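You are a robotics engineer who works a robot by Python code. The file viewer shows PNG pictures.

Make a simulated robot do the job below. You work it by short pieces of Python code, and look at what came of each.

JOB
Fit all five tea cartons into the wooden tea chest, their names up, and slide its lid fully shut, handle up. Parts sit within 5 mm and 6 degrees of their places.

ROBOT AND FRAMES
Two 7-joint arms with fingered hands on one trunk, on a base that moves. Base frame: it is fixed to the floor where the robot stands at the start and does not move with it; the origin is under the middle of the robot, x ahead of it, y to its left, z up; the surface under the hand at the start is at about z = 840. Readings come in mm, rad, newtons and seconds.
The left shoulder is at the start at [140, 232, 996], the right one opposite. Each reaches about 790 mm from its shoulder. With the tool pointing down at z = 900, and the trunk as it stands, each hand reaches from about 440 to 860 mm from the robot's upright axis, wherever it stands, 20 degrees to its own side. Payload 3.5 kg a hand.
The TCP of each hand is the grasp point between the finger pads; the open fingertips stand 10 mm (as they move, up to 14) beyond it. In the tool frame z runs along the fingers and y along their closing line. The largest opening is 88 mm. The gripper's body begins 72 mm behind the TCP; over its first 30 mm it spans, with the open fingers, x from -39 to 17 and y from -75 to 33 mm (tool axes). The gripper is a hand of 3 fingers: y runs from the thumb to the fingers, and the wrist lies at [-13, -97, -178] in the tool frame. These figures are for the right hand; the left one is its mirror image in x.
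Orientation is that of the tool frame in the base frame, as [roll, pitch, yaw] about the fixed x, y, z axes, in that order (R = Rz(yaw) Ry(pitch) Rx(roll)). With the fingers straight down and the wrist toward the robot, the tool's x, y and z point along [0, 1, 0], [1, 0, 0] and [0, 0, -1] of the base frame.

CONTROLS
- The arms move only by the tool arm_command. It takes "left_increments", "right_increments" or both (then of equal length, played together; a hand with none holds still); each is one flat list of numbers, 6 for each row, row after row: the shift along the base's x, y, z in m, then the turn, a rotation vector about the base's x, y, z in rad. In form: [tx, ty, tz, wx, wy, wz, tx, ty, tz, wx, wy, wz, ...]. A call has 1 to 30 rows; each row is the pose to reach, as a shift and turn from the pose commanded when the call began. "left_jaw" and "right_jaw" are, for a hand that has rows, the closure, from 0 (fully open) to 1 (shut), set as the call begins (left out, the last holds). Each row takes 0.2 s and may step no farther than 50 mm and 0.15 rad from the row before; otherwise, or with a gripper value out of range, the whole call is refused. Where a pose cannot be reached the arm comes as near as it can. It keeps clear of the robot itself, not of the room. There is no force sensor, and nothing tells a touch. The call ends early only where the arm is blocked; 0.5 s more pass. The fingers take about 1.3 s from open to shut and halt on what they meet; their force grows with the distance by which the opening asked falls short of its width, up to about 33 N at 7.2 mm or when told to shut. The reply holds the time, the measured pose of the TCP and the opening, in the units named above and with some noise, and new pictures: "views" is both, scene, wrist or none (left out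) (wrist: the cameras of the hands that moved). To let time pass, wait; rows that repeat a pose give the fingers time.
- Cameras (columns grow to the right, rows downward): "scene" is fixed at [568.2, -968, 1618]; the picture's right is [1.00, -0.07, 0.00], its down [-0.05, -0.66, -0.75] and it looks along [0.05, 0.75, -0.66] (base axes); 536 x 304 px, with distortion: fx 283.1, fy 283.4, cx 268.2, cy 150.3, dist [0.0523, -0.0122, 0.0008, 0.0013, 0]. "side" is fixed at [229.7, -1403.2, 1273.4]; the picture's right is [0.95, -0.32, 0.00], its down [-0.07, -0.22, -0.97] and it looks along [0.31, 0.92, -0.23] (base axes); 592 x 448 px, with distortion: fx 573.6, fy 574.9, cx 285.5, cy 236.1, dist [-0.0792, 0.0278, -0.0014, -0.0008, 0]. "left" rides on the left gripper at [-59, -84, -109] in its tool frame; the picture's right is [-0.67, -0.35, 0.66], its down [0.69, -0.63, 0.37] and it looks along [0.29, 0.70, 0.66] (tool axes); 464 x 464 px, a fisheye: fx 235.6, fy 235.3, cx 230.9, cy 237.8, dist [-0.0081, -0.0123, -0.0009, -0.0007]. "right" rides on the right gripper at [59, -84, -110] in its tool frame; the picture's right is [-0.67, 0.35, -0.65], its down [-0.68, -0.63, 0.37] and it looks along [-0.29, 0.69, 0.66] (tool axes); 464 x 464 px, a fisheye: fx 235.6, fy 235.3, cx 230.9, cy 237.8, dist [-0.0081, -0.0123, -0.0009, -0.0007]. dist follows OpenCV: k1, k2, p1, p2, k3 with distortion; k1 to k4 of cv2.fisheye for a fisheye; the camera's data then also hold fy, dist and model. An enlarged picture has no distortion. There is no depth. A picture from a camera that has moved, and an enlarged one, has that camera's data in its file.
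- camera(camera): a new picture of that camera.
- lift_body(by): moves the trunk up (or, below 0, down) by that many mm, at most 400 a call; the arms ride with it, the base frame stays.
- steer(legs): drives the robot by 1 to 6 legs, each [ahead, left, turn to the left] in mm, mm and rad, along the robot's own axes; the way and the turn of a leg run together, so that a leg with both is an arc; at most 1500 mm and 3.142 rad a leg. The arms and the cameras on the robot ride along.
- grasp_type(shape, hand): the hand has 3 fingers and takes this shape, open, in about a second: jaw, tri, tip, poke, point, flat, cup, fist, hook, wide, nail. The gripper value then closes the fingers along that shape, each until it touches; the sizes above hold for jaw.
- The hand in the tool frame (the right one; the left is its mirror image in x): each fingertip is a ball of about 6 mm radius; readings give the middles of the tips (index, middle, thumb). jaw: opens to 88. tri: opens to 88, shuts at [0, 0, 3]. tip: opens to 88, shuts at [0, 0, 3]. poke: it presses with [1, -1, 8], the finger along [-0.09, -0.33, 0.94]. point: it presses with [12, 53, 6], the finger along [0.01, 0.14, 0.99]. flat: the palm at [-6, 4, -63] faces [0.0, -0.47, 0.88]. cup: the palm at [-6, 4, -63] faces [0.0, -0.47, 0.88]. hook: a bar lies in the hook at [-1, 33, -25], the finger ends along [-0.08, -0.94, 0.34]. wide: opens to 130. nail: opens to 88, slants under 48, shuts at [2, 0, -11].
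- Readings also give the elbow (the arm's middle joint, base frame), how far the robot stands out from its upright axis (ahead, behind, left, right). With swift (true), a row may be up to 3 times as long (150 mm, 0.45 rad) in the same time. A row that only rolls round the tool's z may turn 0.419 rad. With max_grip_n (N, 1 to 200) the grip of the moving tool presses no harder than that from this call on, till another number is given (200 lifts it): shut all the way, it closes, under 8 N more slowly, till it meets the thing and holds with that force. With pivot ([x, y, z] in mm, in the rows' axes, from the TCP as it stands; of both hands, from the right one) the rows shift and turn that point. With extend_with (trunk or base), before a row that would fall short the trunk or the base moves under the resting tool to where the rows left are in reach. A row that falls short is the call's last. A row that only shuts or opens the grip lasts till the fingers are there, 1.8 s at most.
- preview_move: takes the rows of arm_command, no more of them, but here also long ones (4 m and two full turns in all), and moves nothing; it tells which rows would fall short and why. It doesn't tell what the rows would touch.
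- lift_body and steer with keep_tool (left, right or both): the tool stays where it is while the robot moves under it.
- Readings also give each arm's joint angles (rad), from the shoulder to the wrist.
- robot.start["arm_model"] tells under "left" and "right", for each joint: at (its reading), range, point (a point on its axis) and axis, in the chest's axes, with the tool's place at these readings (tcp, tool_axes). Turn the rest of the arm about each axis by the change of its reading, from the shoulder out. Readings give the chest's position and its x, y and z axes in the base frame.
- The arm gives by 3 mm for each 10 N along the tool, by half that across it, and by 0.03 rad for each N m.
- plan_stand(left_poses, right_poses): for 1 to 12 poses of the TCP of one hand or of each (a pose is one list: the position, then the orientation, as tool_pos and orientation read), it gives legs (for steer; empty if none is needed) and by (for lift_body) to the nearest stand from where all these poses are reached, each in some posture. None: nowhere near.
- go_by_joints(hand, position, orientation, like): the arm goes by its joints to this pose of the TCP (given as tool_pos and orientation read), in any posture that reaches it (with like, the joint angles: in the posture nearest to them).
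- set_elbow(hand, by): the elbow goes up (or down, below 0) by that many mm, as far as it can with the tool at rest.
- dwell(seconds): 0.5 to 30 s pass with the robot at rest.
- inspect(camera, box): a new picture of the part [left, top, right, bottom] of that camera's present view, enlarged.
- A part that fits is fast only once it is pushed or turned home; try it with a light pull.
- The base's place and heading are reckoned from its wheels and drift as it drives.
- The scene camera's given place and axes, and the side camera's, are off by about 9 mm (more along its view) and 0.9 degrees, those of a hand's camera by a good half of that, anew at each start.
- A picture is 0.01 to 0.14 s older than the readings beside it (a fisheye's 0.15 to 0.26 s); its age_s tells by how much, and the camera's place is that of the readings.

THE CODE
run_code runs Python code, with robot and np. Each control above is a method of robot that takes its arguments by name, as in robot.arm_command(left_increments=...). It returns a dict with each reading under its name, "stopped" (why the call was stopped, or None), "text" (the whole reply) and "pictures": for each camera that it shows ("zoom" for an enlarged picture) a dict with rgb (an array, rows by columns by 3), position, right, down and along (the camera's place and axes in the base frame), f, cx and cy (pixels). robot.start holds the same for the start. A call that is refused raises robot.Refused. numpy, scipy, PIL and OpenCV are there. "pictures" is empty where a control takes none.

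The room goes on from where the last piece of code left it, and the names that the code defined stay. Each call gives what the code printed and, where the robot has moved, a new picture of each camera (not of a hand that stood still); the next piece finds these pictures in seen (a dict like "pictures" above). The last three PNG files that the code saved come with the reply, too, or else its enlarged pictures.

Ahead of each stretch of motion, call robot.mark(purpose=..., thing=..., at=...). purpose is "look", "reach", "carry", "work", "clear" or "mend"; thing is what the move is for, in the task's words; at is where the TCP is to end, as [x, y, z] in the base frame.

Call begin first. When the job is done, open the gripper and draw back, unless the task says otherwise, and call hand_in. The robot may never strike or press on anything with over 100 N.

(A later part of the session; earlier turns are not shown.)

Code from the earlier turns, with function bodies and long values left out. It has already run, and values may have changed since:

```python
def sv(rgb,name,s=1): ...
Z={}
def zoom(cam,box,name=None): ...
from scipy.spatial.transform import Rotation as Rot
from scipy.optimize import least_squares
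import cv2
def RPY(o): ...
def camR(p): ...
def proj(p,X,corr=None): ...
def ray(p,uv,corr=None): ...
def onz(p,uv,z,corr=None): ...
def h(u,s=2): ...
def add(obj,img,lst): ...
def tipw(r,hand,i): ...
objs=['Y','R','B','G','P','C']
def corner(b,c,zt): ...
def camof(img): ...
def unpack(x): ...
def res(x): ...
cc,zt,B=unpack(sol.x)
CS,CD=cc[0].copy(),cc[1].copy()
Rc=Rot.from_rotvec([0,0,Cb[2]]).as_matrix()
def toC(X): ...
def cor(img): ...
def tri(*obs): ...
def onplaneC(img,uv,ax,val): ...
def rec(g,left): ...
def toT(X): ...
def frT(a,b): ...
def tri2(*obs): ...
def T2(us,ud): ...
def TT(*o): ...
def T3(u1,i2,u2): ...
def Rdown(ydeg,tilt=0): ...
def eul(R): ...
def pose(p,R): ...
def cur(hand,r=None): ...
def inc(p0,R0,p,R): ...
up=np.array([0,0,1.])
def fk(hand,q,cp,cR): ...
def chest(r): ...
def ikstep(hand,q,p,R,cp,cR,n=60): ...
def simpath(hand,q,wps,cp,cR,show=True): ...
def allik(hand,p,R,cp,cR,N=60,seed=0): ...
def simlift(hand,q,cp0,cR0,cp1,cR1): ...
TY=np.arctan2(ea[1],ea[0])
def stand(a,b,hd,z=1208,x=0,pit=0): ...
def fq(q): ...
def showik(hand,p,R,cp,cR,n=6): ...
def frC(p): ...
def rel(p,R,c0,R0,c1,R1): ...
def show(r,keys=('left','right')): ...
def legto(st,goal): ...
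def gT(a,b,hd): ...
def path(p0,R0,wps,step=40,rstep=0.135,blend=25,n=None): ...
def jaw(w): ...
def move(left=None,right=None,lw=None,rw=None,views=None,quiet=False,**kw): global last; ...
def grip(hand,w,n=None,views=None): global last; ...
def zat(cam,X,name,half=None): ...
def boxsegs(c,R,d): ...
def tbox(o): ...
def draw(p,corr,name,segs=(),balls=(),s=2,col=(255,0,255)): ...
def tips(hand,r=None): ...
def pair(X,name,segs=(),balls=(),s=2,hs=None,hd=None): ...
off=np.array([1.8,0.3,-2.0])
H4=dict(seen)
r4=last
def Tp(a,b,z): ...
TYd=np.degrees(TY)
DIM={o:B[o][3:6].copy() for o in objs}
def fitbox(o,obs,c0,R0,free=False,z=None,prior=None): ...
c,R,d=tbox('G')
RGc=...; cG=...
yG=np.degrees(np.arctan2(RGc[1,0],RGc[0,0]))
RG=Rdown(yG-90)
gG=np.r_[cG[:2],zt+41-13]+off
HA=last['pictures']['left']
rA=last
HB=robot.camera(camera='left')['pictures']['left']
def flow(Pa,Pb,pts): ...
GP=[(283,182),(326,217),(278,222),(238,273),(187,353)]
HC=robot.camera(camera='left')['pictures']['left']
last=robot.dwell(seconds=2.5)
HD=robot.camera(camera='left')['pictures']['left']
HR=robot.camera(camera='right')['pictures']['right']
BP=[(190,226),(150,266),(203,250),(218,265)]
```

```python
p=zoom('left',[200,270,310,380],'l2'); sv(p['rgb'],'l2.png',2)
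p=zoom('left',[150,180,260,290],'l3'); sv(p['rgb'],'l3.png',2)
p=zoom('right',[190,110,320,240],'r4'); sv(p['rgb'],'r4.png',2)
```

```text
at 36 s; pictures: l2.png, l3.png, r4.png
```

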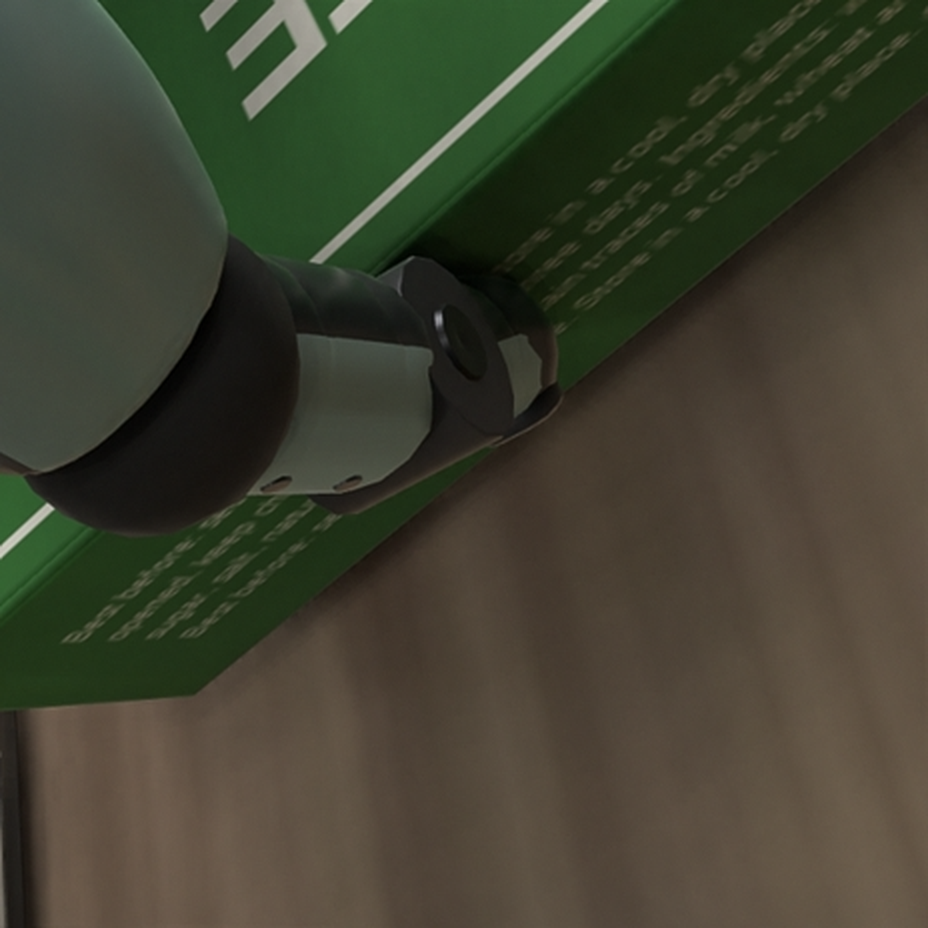

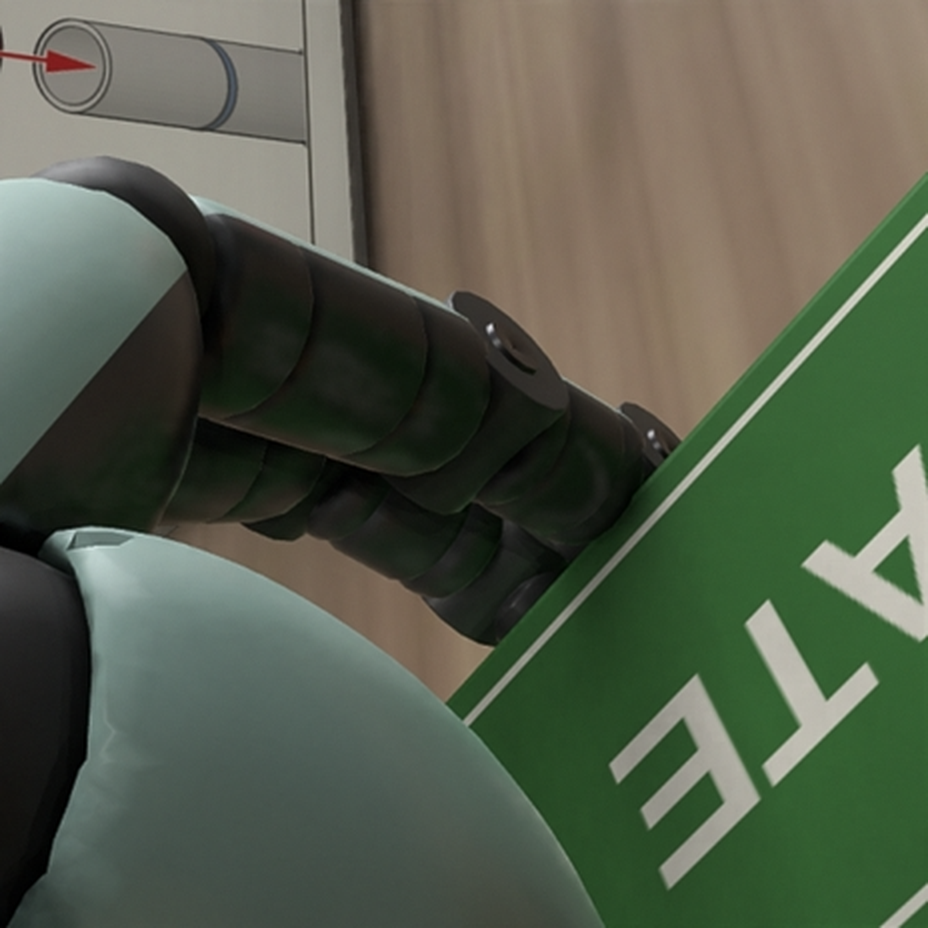

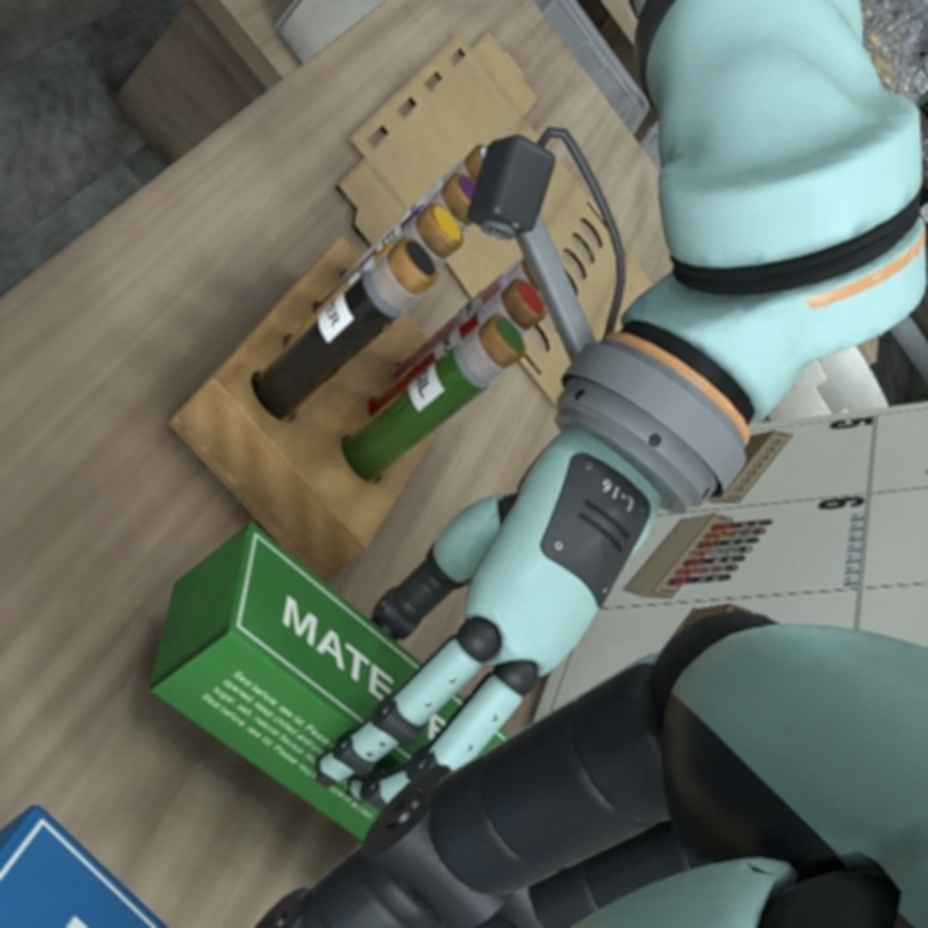

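```python
last=robot.dwell(seconds=3); HE=robot.camera(camera='left')['pictures']['left']
print(flow(HD,HE,GP),flow(HA,HE,GP),last['left_fingertips'],last['left_grip_width'])
pair(gG,'G6',boxsegs(cG+15*up,RGc,d),[t-off for t in tips('left')])
```

```text
[(-3.2, -2.4, 0.96), (-2.0, -6.8, 0.96), (-1.2, -3.6, 0.96), (1.2, -1.2, 0.97), (3.2, 3.8, 0.98)] [(-3.0, -2.0, 0.98), (-2.8, -2.4, 0.99), (-2.6, -1.4, 1.0), (-1.0, 0.0, 0.98), (2.4, 0.2, 0.99)] [[-4.8, 33.6, 4.9], [9.4, 32.8, 4.9], [-1.2, -26.7, 2.1]] 48.3
at 39 s; pictures: scene, side, cG6.png, dG6.png
```

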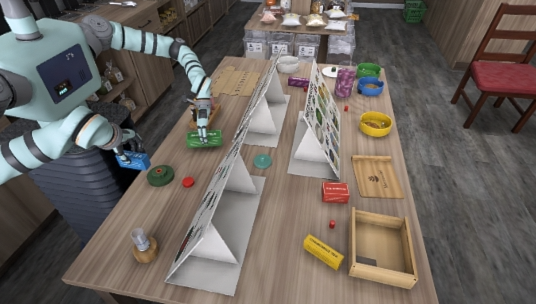

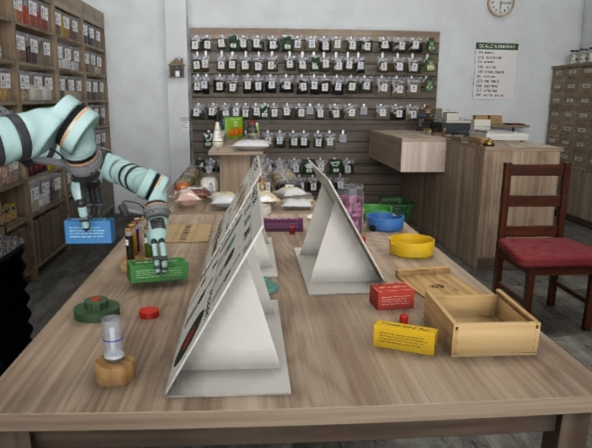

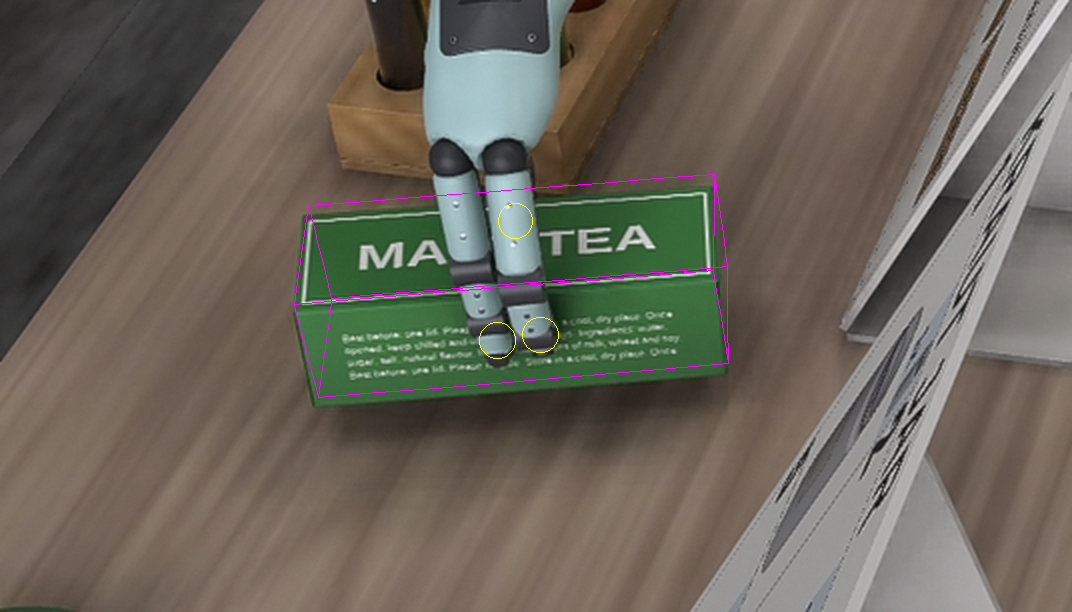

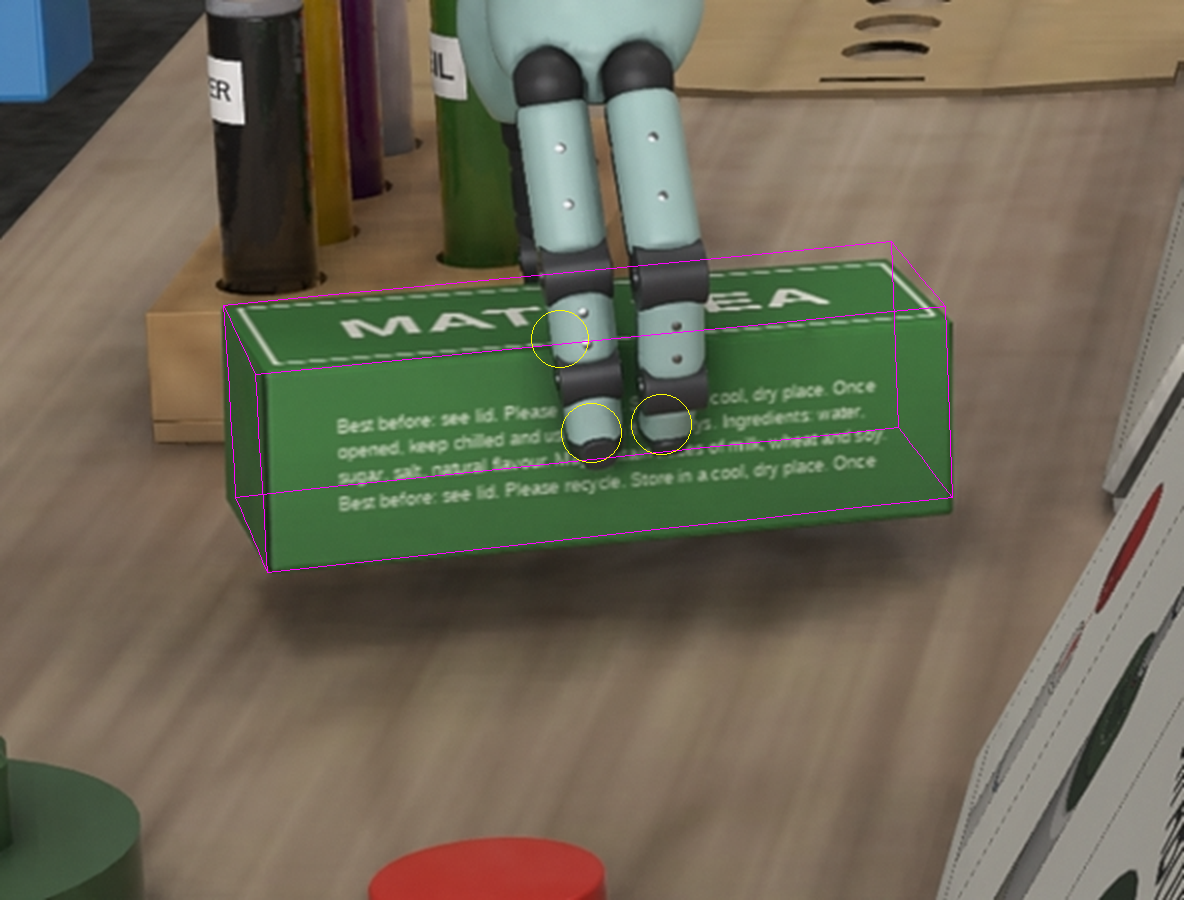

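```python
robot.mark(purpose='carry',thing='mate tea carton',at=[float(v) for v in Tp(165,560,1030)])
Lw=[(gG+60*up,RG,15),(Tp(165,560,1030),Rdown(TYd),15)]
_p=path.__defaults__; path.__defaults__=(40,0.085,25,None)
move(left=Lw); path.__defaults__=_p
HF=robot.camera(camera='left')['pictures']['left']; GP=[(283,187),(320,217),(278,222),(238,273),(190,350)]
print(flow(HE,HF,GP),flow(HA,HF,GP),last['left_fingertips'],last['left_grip_width'])
sv(np.hstack([HA['rgb'][130:400,130:400],HF['rgb'][130:400,130:400]]),'a.png',2.4)
```

```text
t 43.7 stopped None base [-134.1, -26.1, -0.258] chest [-139.2, -27.1, 1206.9] [0.964, -0.252, -0.083] out [526.0, 242.0, 412.0, 571.0] [-283.0, 171.0]
  left [330.1, -89.6, 1030.9] [3.141, 0.0, 1.313] w 48.6 q [1.44, 0.79, -1.21, 2.06, 1.5, -1.9, 2.15] elbowT [  29.9  858.5 1208.8]
  rows 19 left err [-0.8 -0.3  0.9] [-0.  -0.  -0.1]
["left joints allow a turn about the tool's z of: [2.618, -1.396]"]
[(1.0, 1.2, 0.98), (0.6, 3.0, 0.99), (0.4, 1.6, 0.99), (-0.4, 0.6, 0.98), (-1.2, -1.2, 0.99)] [(-2.0, -0.8, 0.98), (-2.2, 0.4, 0.99), (-2.2, 0.2, 0.99), (-1.6, 0.6, 0.97), (1.2, -1.0, 1.0)] [[-4.8, 33.6, 4.9], [9.4, 32.8, 4.9], [-0.3, -26.8, 1.7]] 48.6
at 44 s; pictures: scene, left, side, a.png
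```

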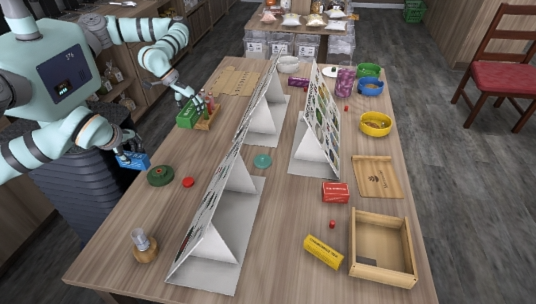

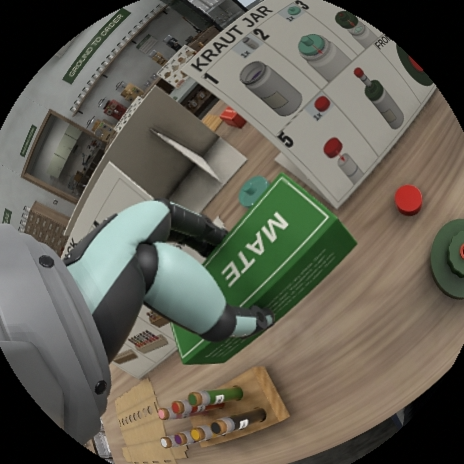

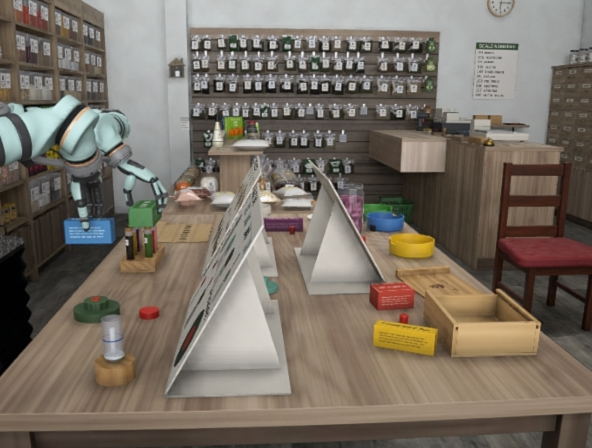

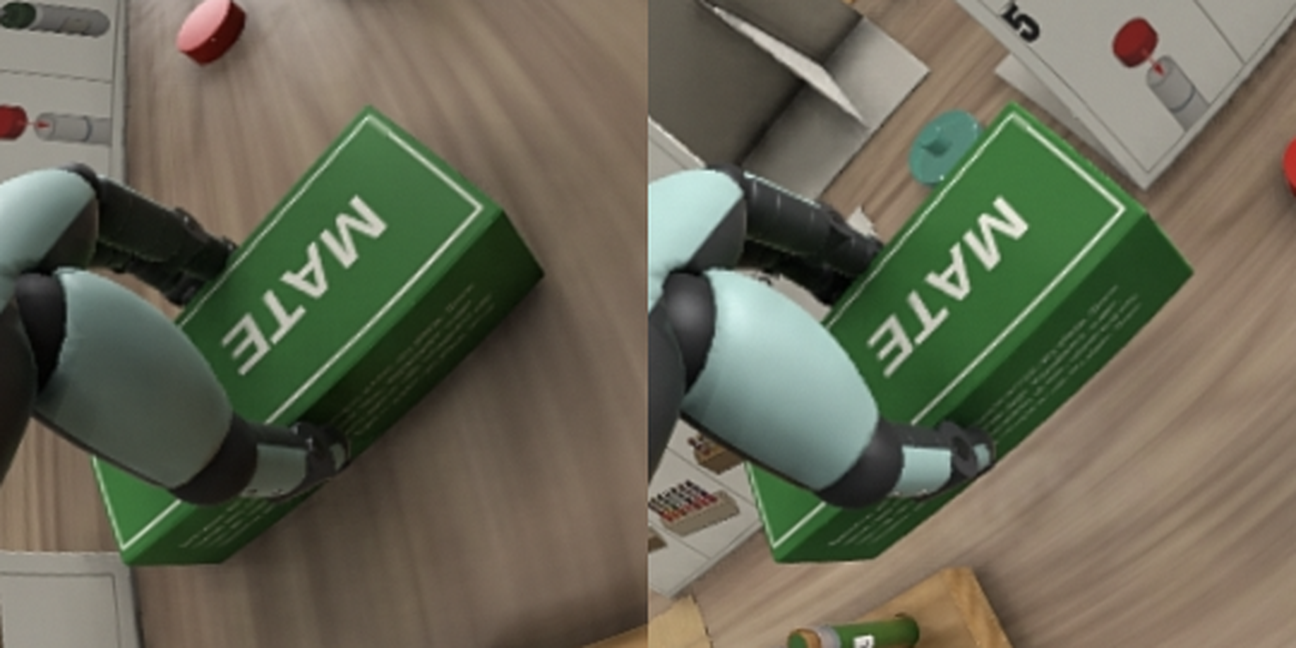

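```python
pL,RL=cur('left'); Rg=Rot.from_rotvec([0,0,TY+np.pi/2]).as_matrix()
cg=pL-off-7.5*up+RL[:,1]*2.5
pair(pL,'G7',boxsegs(cg,Rg,DIM['G']),[t-off for t in tips('left')])
```

```text
at 44 s; pictures: cG7.png, dG7.png
```

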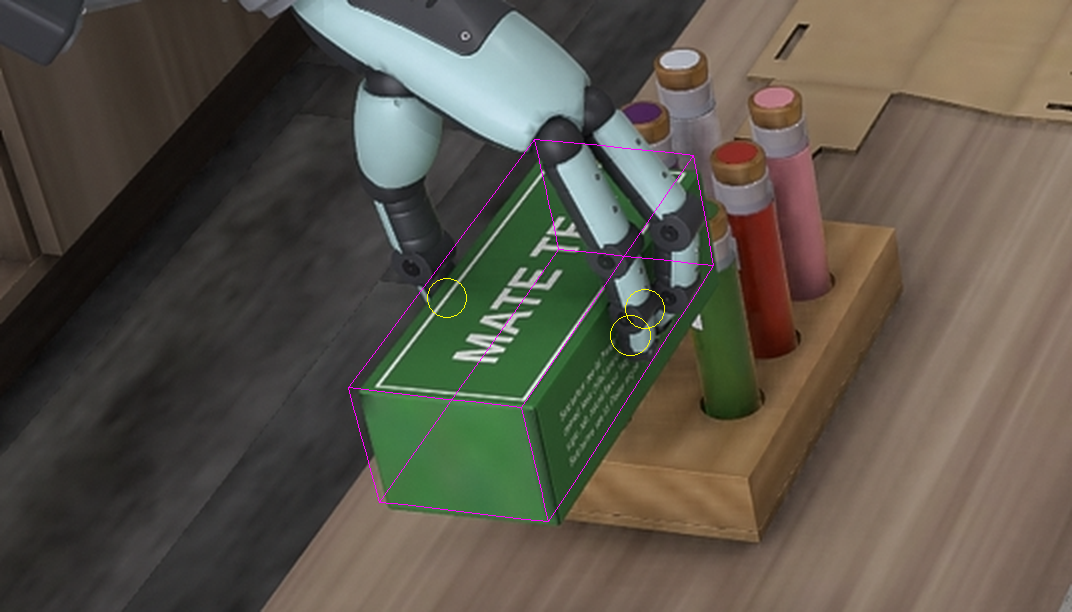

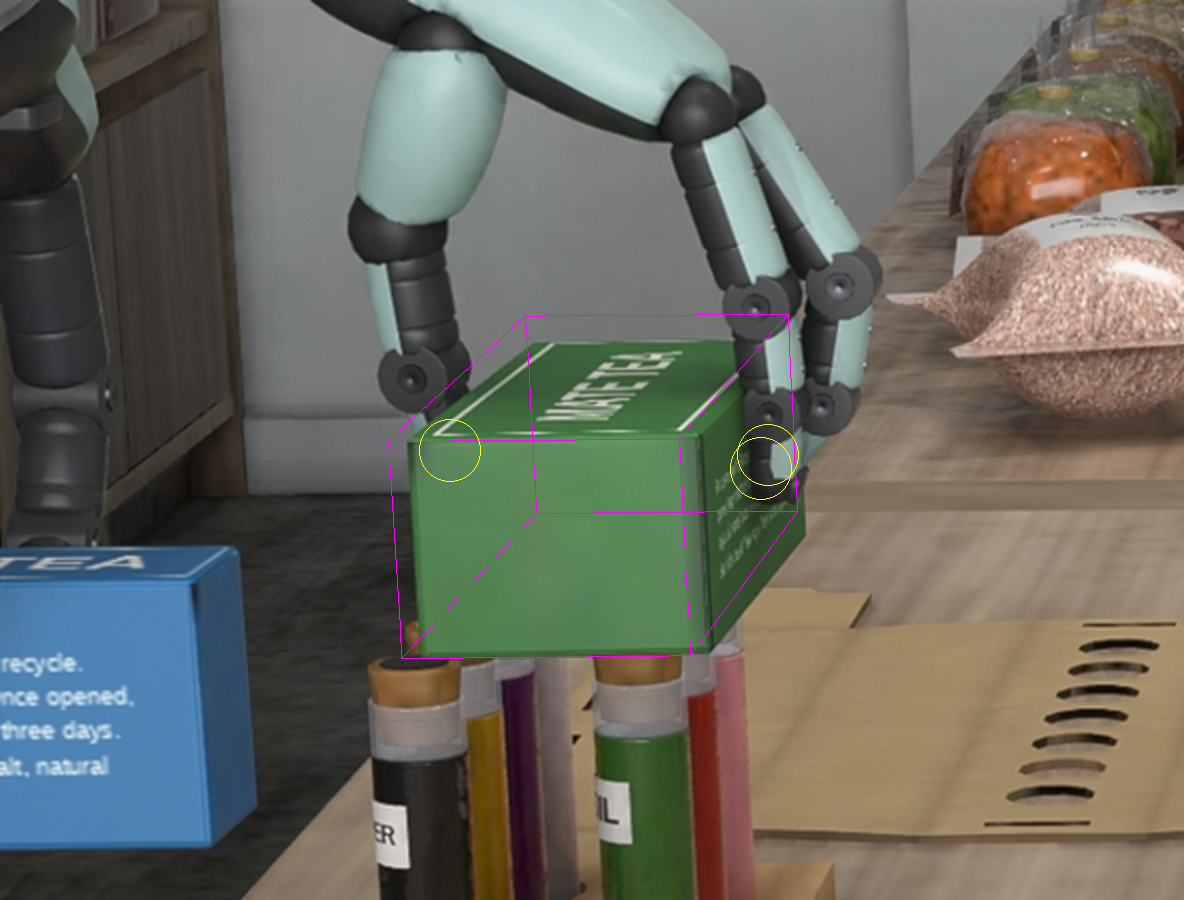

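```python
def feat(P):
    a=P['rgb'].astype(np.float32)+4; return cv2.GaussianBlur((a[...,0]+a[...,2])/(2*a[...,1]),(0,0),1.0)
from scipy.ndimage import map_coordinates
def toolcam(P,r,hand):
    p,R=cur(hand,r); q=dict(P); q['position']=R.T@(np.array(P['position'])-p)
    for k in('right','down','along'): q[k]=R.T@np.array(P[k])
    return q
LC=toolcam(HA,rA,'left'); pA,RA=cur('left',rA)
cG_t=RA.T@(cG+off-pA)+np.array([0,3,0]); RG_t=RA.T@RGc
g=np.array([(x,y,20.5) for x in np.arange(-68,68.1,1) for y in np.arange(-26,26.1,1)])
uv=proj(LC,cG_t+g@RG_t.T); a=HA['rgb'].astype(int); green=((a[...,1]>a[...,0]+25)&(a[...,1]>a[...,2]+25)).astype(np.uint8)
green=cv2.erode(cv2.morphologyEx(green,cv2.MORPH_CLOSE,np.ones((7,7))),np.ones((3,3)))
ok=green[uv[:,1].round().astype(int),uv[:,0].round().astype(int)]>0; gpts=g[ok]; ref=map_coordinates(feat(HA),uv[ok].T[::-1],order=1)
def inhand(P,x0=np.zeros(6)):
    F=feat(P); x=x0
    for sg in (2.0,0.01):
        Fs=cv2.GaussianBlur(F,(0,0),sg); rf=map_coordinates(cv2.GaussianBlur(feat(HA),(0,0),sg),uv[ok].T[::-1],order=1)
        def f(x):
            q=proj(LC,cG_t+x[:3]+gpts@(Rot.from_rotvec(x[3:]/60).as_matrix()@RG_t).T); v=map_coordinates(Fs,q.T[::-1],order=3,prefilter=False)
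            return (v-v.mean())/v.std()-(rf-rf.mean())/rf.std()
        s=least_squares(f,x+1e-3,diff_step=None,loss='soft_l1',f_scale=.3); x=s.x
    return x[:3].round(1).tolist(),np.degrees(x[3:]/60).round(1).tolist(),round(float(np.sqrt(np.mean(s.fun**2))),2)
for P in (HB,HC,HD,HE,HF): print(inhand(P))
st=last['robot x, y, heading']; g1=gT(-355,1278,0)
legs=[legto(st,g1),[-np.pi/2*57,np.pi/2*465,-np.pi/2]]; print(legs)
robot.mark(purpose='carry',thing='mate and mint tea cartons to the tea chest',at=[float(v) for v in frC([20,-14,180])])
last=robot.steer(legs=legs); show(last); print(toT(last['robot x, y, heading'][:2]),last['text'][:300])
HG=robot.camera(camera='left')['pictures']['left']; print(inhand(HG))
```

```text
([0.1, 0.1, -0.1], [-0.3, -1.1, -0.7], 0.09)
([0.2, 0.1, -0.3], [-0.2, -0.9, 0.2], 0.09)
([0.3, 0.2, -0.3], [0.2, -1.7, 2.6], 0.26)
([-0.4, 0.1, -0.1], [-0.1, -2.2, -0.4], 0.1)
([-0.2, 0.2, 0.0], [-0.0, -2.4, 0.9], 0.26)
[[-55.10075102824843, 774.3132148835256, 0.0025836194157720094], [-89.5353906273091, 730.4202919596269, -1.5707963267948966]]
t 52.1 stopped None base [522.7, 1115.1, -1.811] chest [524.1, 1116.1, 1206.9] [-0.241, -0.967, -0.083] out [525.0, 261.0, 413.0, 571.0] [-282.0, 172.0]
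  left [466.3, 647.9, 1030.3] [-3.141, 0.002, -0.247] w 48.2 q [1.44, 0.79, -1.21, 2.06, 1.5, -1.9, 2.16] elbowT [ 406.5 1447.1 1205.1]
  right [195.6, 760.8, 1059.6] [-3.14, 0.0, 1.291] w 19.7 q [0.93, 1.32, -0.64, 1.9, 2.45, -1.54, -0.36] elbowT [-450.6 1565.5 1191.2]
[  46.3 1773.7] clock: 52.1
left_tool_pos: [466.3, 647.9, 1030.3]
left_orientation: [-3.141, 0.002, -0.247]
left_grip_width: 48.2
left_shape: jaw
left_fingertips: [[-4.8, 33.6, 4.9], [10.2, 34.0, 4.8], [1.2, -26.8, 2.6]]
left_joint angles: [1.44, 0.794, -1.211, 2.061, 1.497, -1.902, 2.157]
left_elbow: [788.7, 708.1
([0.4, 0.4, 0.1], [0.2, -1.5, 1.1], 0.29)
at 52 s; pictures: scene, right, left, side
```

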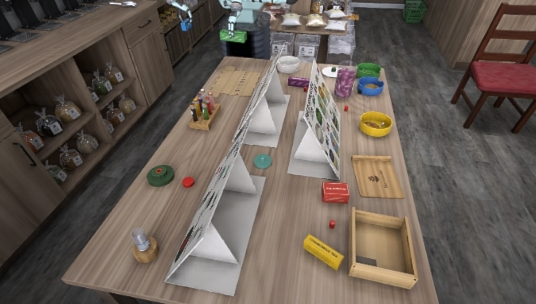

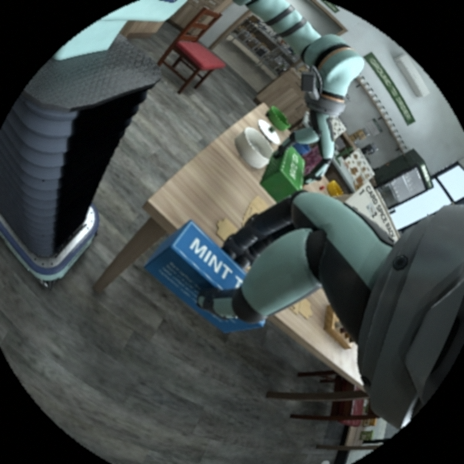

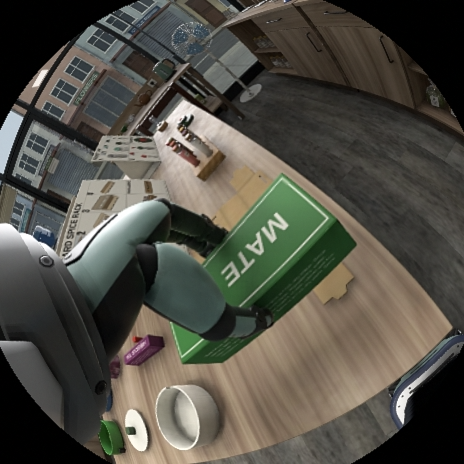

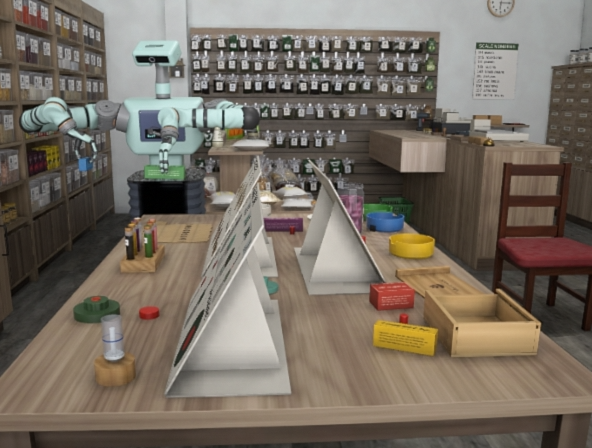

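```python
def heldG(r=None):
    p,R=cur('left',r); return p+R@cG_t-off,R@RG_t,DIM['G']
pair(heldG()[0],'G8',boxsegs(*heldG()),[t-off for t in tips('left')])
print(toT(onz(seen['right'],(143,207),841)),toT(onz(seen['right'],(262,103),841)))
```

```text
[ -20.1 1431.8  841. ] [ 902.6 1444.4  841. ]
at 52 s; pictures: cG8.png, dG8.png
```

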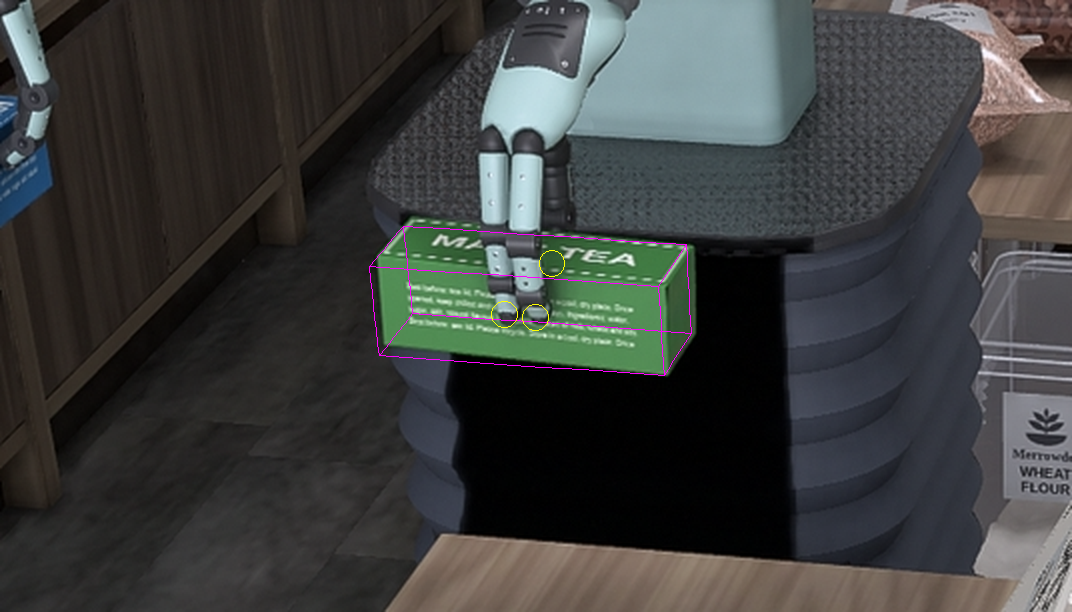

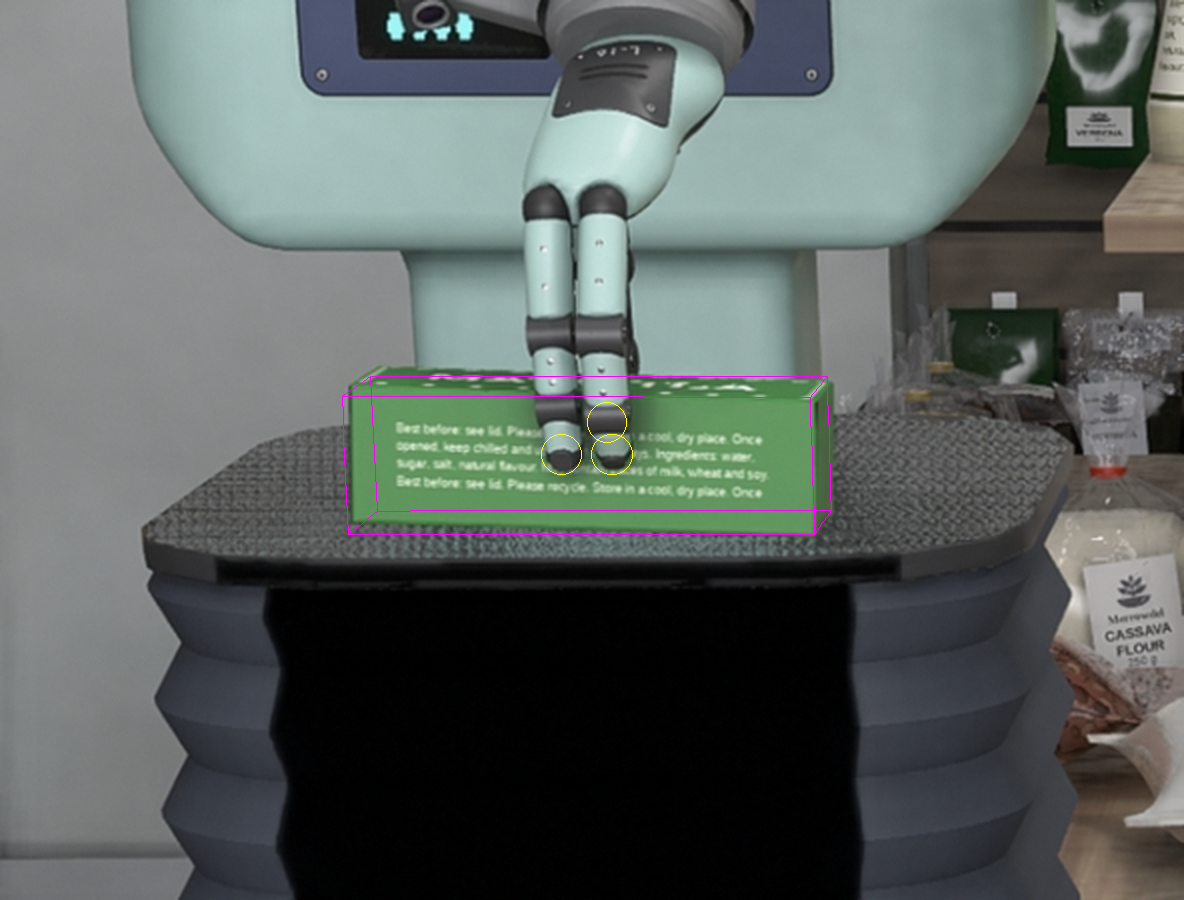

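```python
st=last['robot x, y, heading']; g1=gT(833,1810,-90); g2=gT(1355,1402,-180); g3=gT(1240,285,-180)
legs=[legto(st,g1),legto(g1,g2),legto(g2,g3)]; print(legs)
last=robot.steer(legs=legs); show(last); print(toT(last['robot x, y, heading'][:2]),np.degrees(last['robot x, y, heading'][2]-TY))
HH=robot.camera(camera='left')['pictures']['left']; print(inhand(HH))
pair(heldG()[0],'G9',boxsegs(*heldG()),[t-off for t in tips('left')])
```

```text
[[-30.281887673652243, 786.9902896532183, -0.015212707379125057], [-89.53539062730867, 730.4202919596269, -1.5707963267948963], [115.00000000000006, 1116.9999999999998, 0.0]]
t 66.0 stopped None base [1277.2, -598.0, 2.853] chest [1277.4, -599.1, 1205.9] [-0.956, 0.281, -0.083] out [526.0, 244.0, 413.0, 571.0] [-282.0, 172.0]
  left [809.8, -521.5, 1030.5] [3.141, 0.002, -1.862] w 48.2 q [1.44, 0.79, -1.21, 2.06, 1.5, -1.9, 2.16] elbowT [ 866.4  -38.4 1211.4]
  right [935.2, -255.7, 1059.4] [-3.14, 0.001, -0.323] w 19.7 q [0.93, 1.32, -0.64, 1.9, 2.45, -1.54, -0.36] elbowT [1017.8  809.3 1190.3]
[1209.1  306.8] 178.09913957680732
([0.3, 0.7, 0.0], [-0.0, -2.1, 1.3], 0.39)
at 66 s; pictures: scene, right, left, side, cG9.png, dG9.png
```

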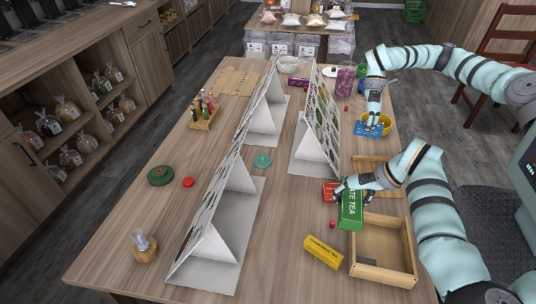

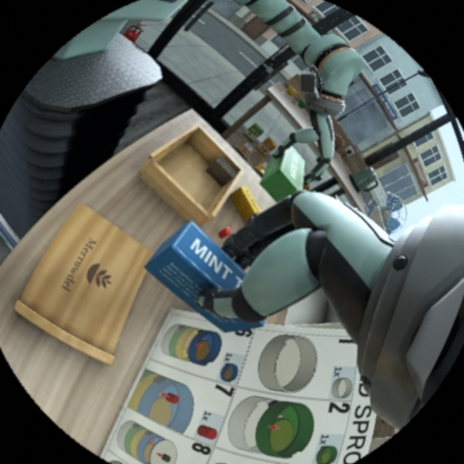

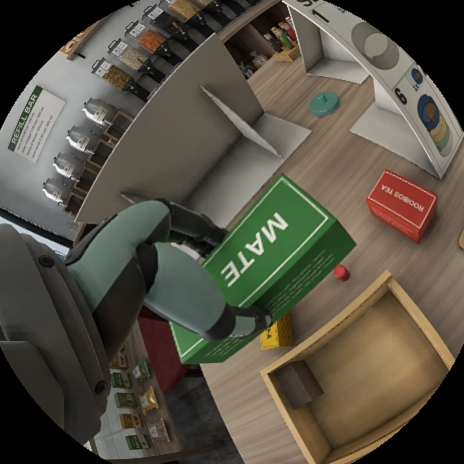

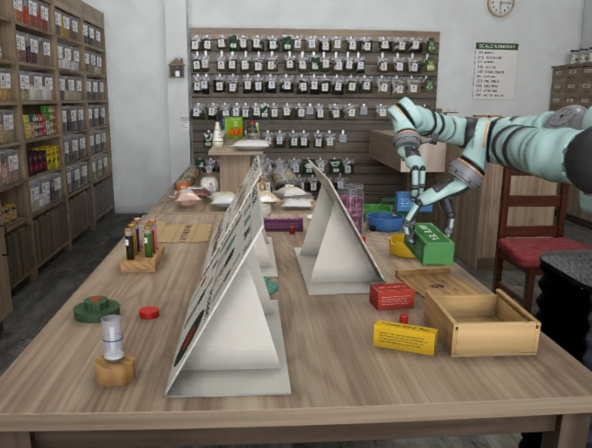

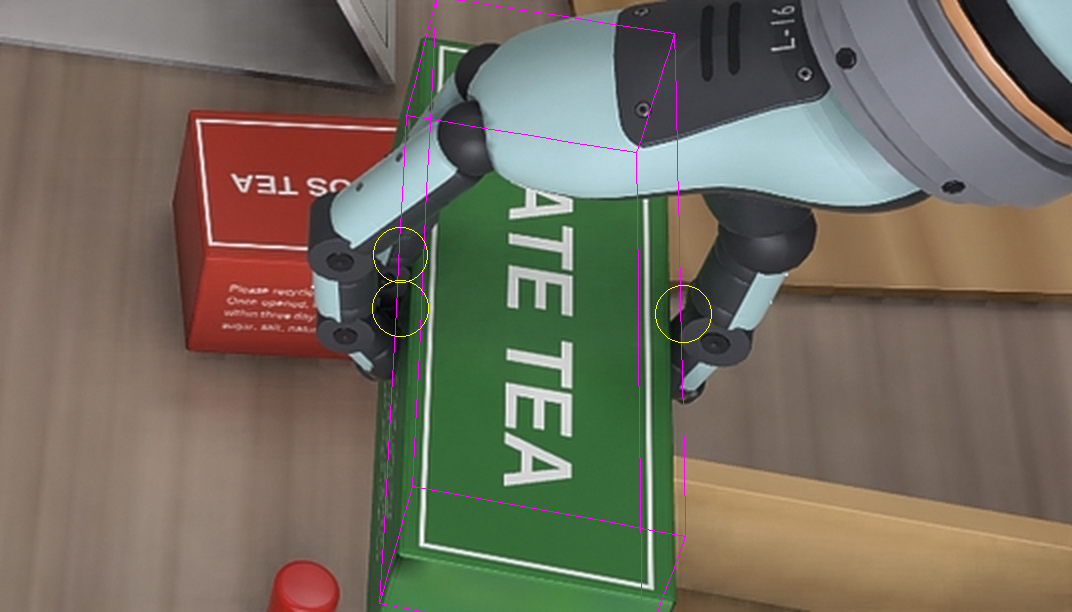

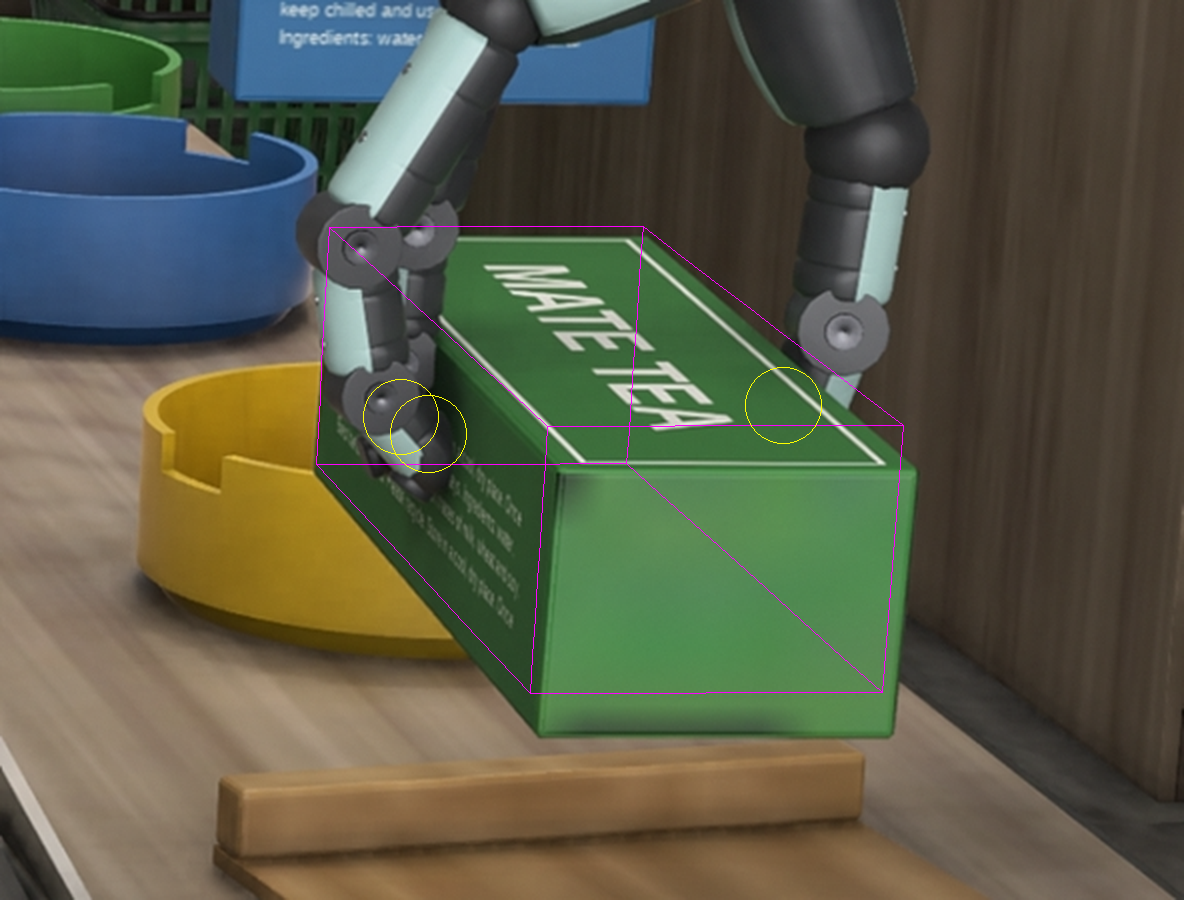

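```python
H6=dict(seen); r6=last
CMD={'left':cur('left'),'right':cur('right')}
pA4,RA4=cur('right',r4); cB,RBc,_=tbox('B')
cB_t=RA4.T@(cB+off-pA4)+np.array([0,-1.5,0]); RB_t=RA4.T@RBc
def heldB(r=None):
    p,R=cur('right',r); return p+R@cB_t-off,R@RB_t,DIM['B']
draw(zat('scene',heldG()[0]+[0,-15,0],'cG10',58),CS,'cG10')
pair(heldB()[0],'B3')
```

```text
at 66 s; pictures: cG10.png, cB3.png, dB3.png
```

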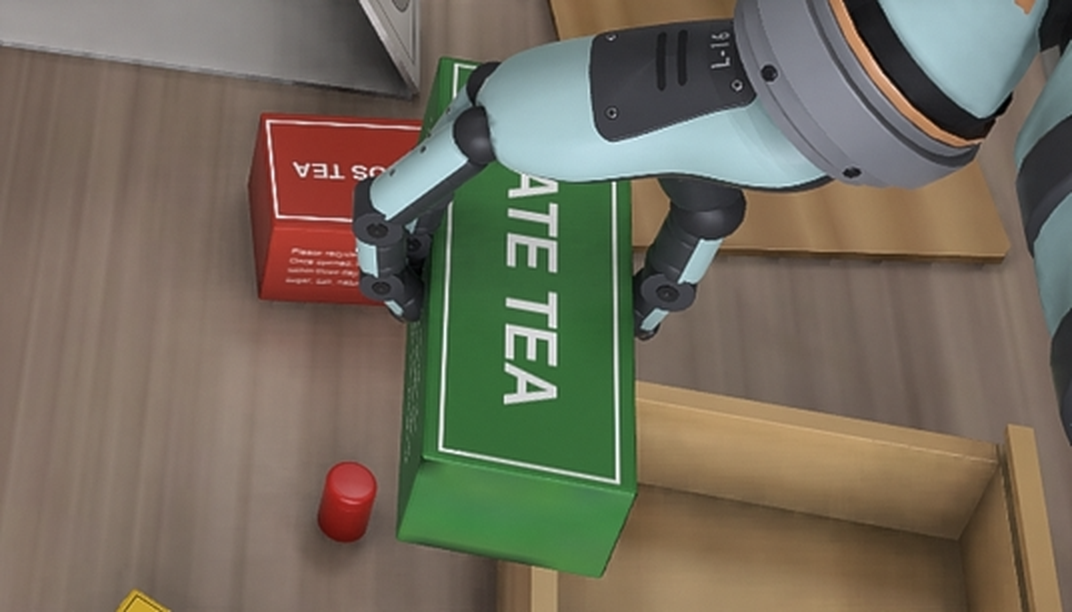

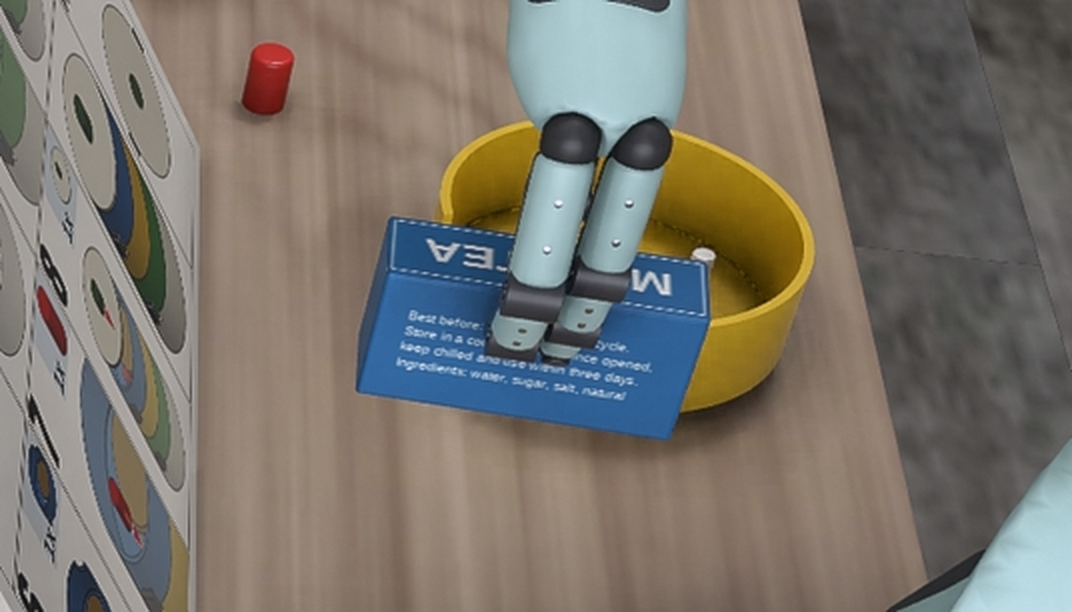

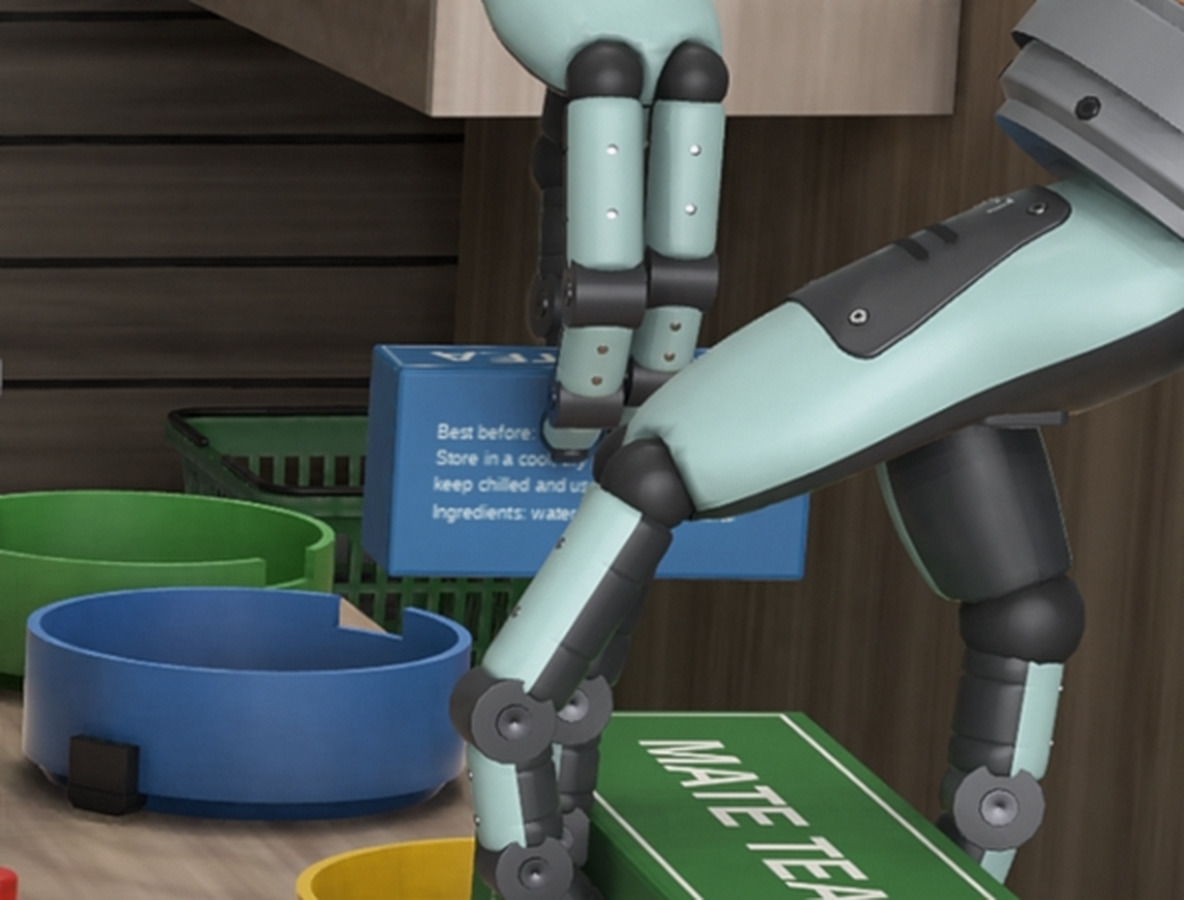

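```python
c,R,_=heldG(); cg,Rg=fitbox('G',{'cG10':[((1,-1,1),(424,457)),((1,1,1),(638,492)),((1,-1,0),(397,541)),((1,1,0),(601,578)),((-1,-1,1),(440,57))],
 'dG9':[((1,-1,1),(558,467)),((1,1,1),(917,468)),((1,-1,0),(539,739)),((1,1,0),(894,738)),((-1,1,1),(640,237)),((-1,-1,0),(314,470))]},c,R,free=True)
print(cg-c,np.degrees(Rot.from_matrix(Rg@R.T).as_rotvec()).round(2).tolist()); c1_=c
c,R,_=heldB(); cb,Rb=fitbox('B',{'cB3':[((1,-1,1),(389,217)),((-1,-1,1),(710,263)),((-1,1,1),(711,321)),((1,1,1),(387,273)),((1,1,0),(357,392)),((-1,1,0),(671,439))],
 'dB3':[((1,-1,1),(373,346)),((1,1,1),(397,366)),((1,1,0),(387,576)),((-1,1,0),(804,579)),((1,-1,0),(363,549))]},c,R,free=True)
print(cb-c,np.degrees(Rot.from_matrix(Rb@R.T).as_rotvec()).round(2).tolist())
v0=c-c1_; v1=cb-cg; print('psi',np.degrees(np.arctan2(v1[1],v1[0])-np.arctan2(v0[1],v0[0])),np.linalg.norm(v0),np.linalg.norm(v1))
sv(H6['left']['rgb'],'a.png',2.5); sv(H6['right']['rgb'],'b.png',2.5)
```

```text
G fit rms 0.99 max 1.96 c [ 797.2 -532.5 1023.2] C [-104.2    8.5  179.9] rot in C [-0.28, 2.24, -89.38]
[ -6.6 -11.9  -0.7] [1.94, -0.33, 0.82]
B fit rms 0.90 max 1.85 c [ 924.7 -267.9 1048.8] C [-56.8 298.3 205.6] rot in C [-0.34, -0.14, 177.65]
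[ -8.  -11.4   0.6] [0.38, -0.1, -0.25]
psi 0.2811917974332216 294.87073655689636 294.80879091388215
at 66 s; pictures: a.png, b.png
```

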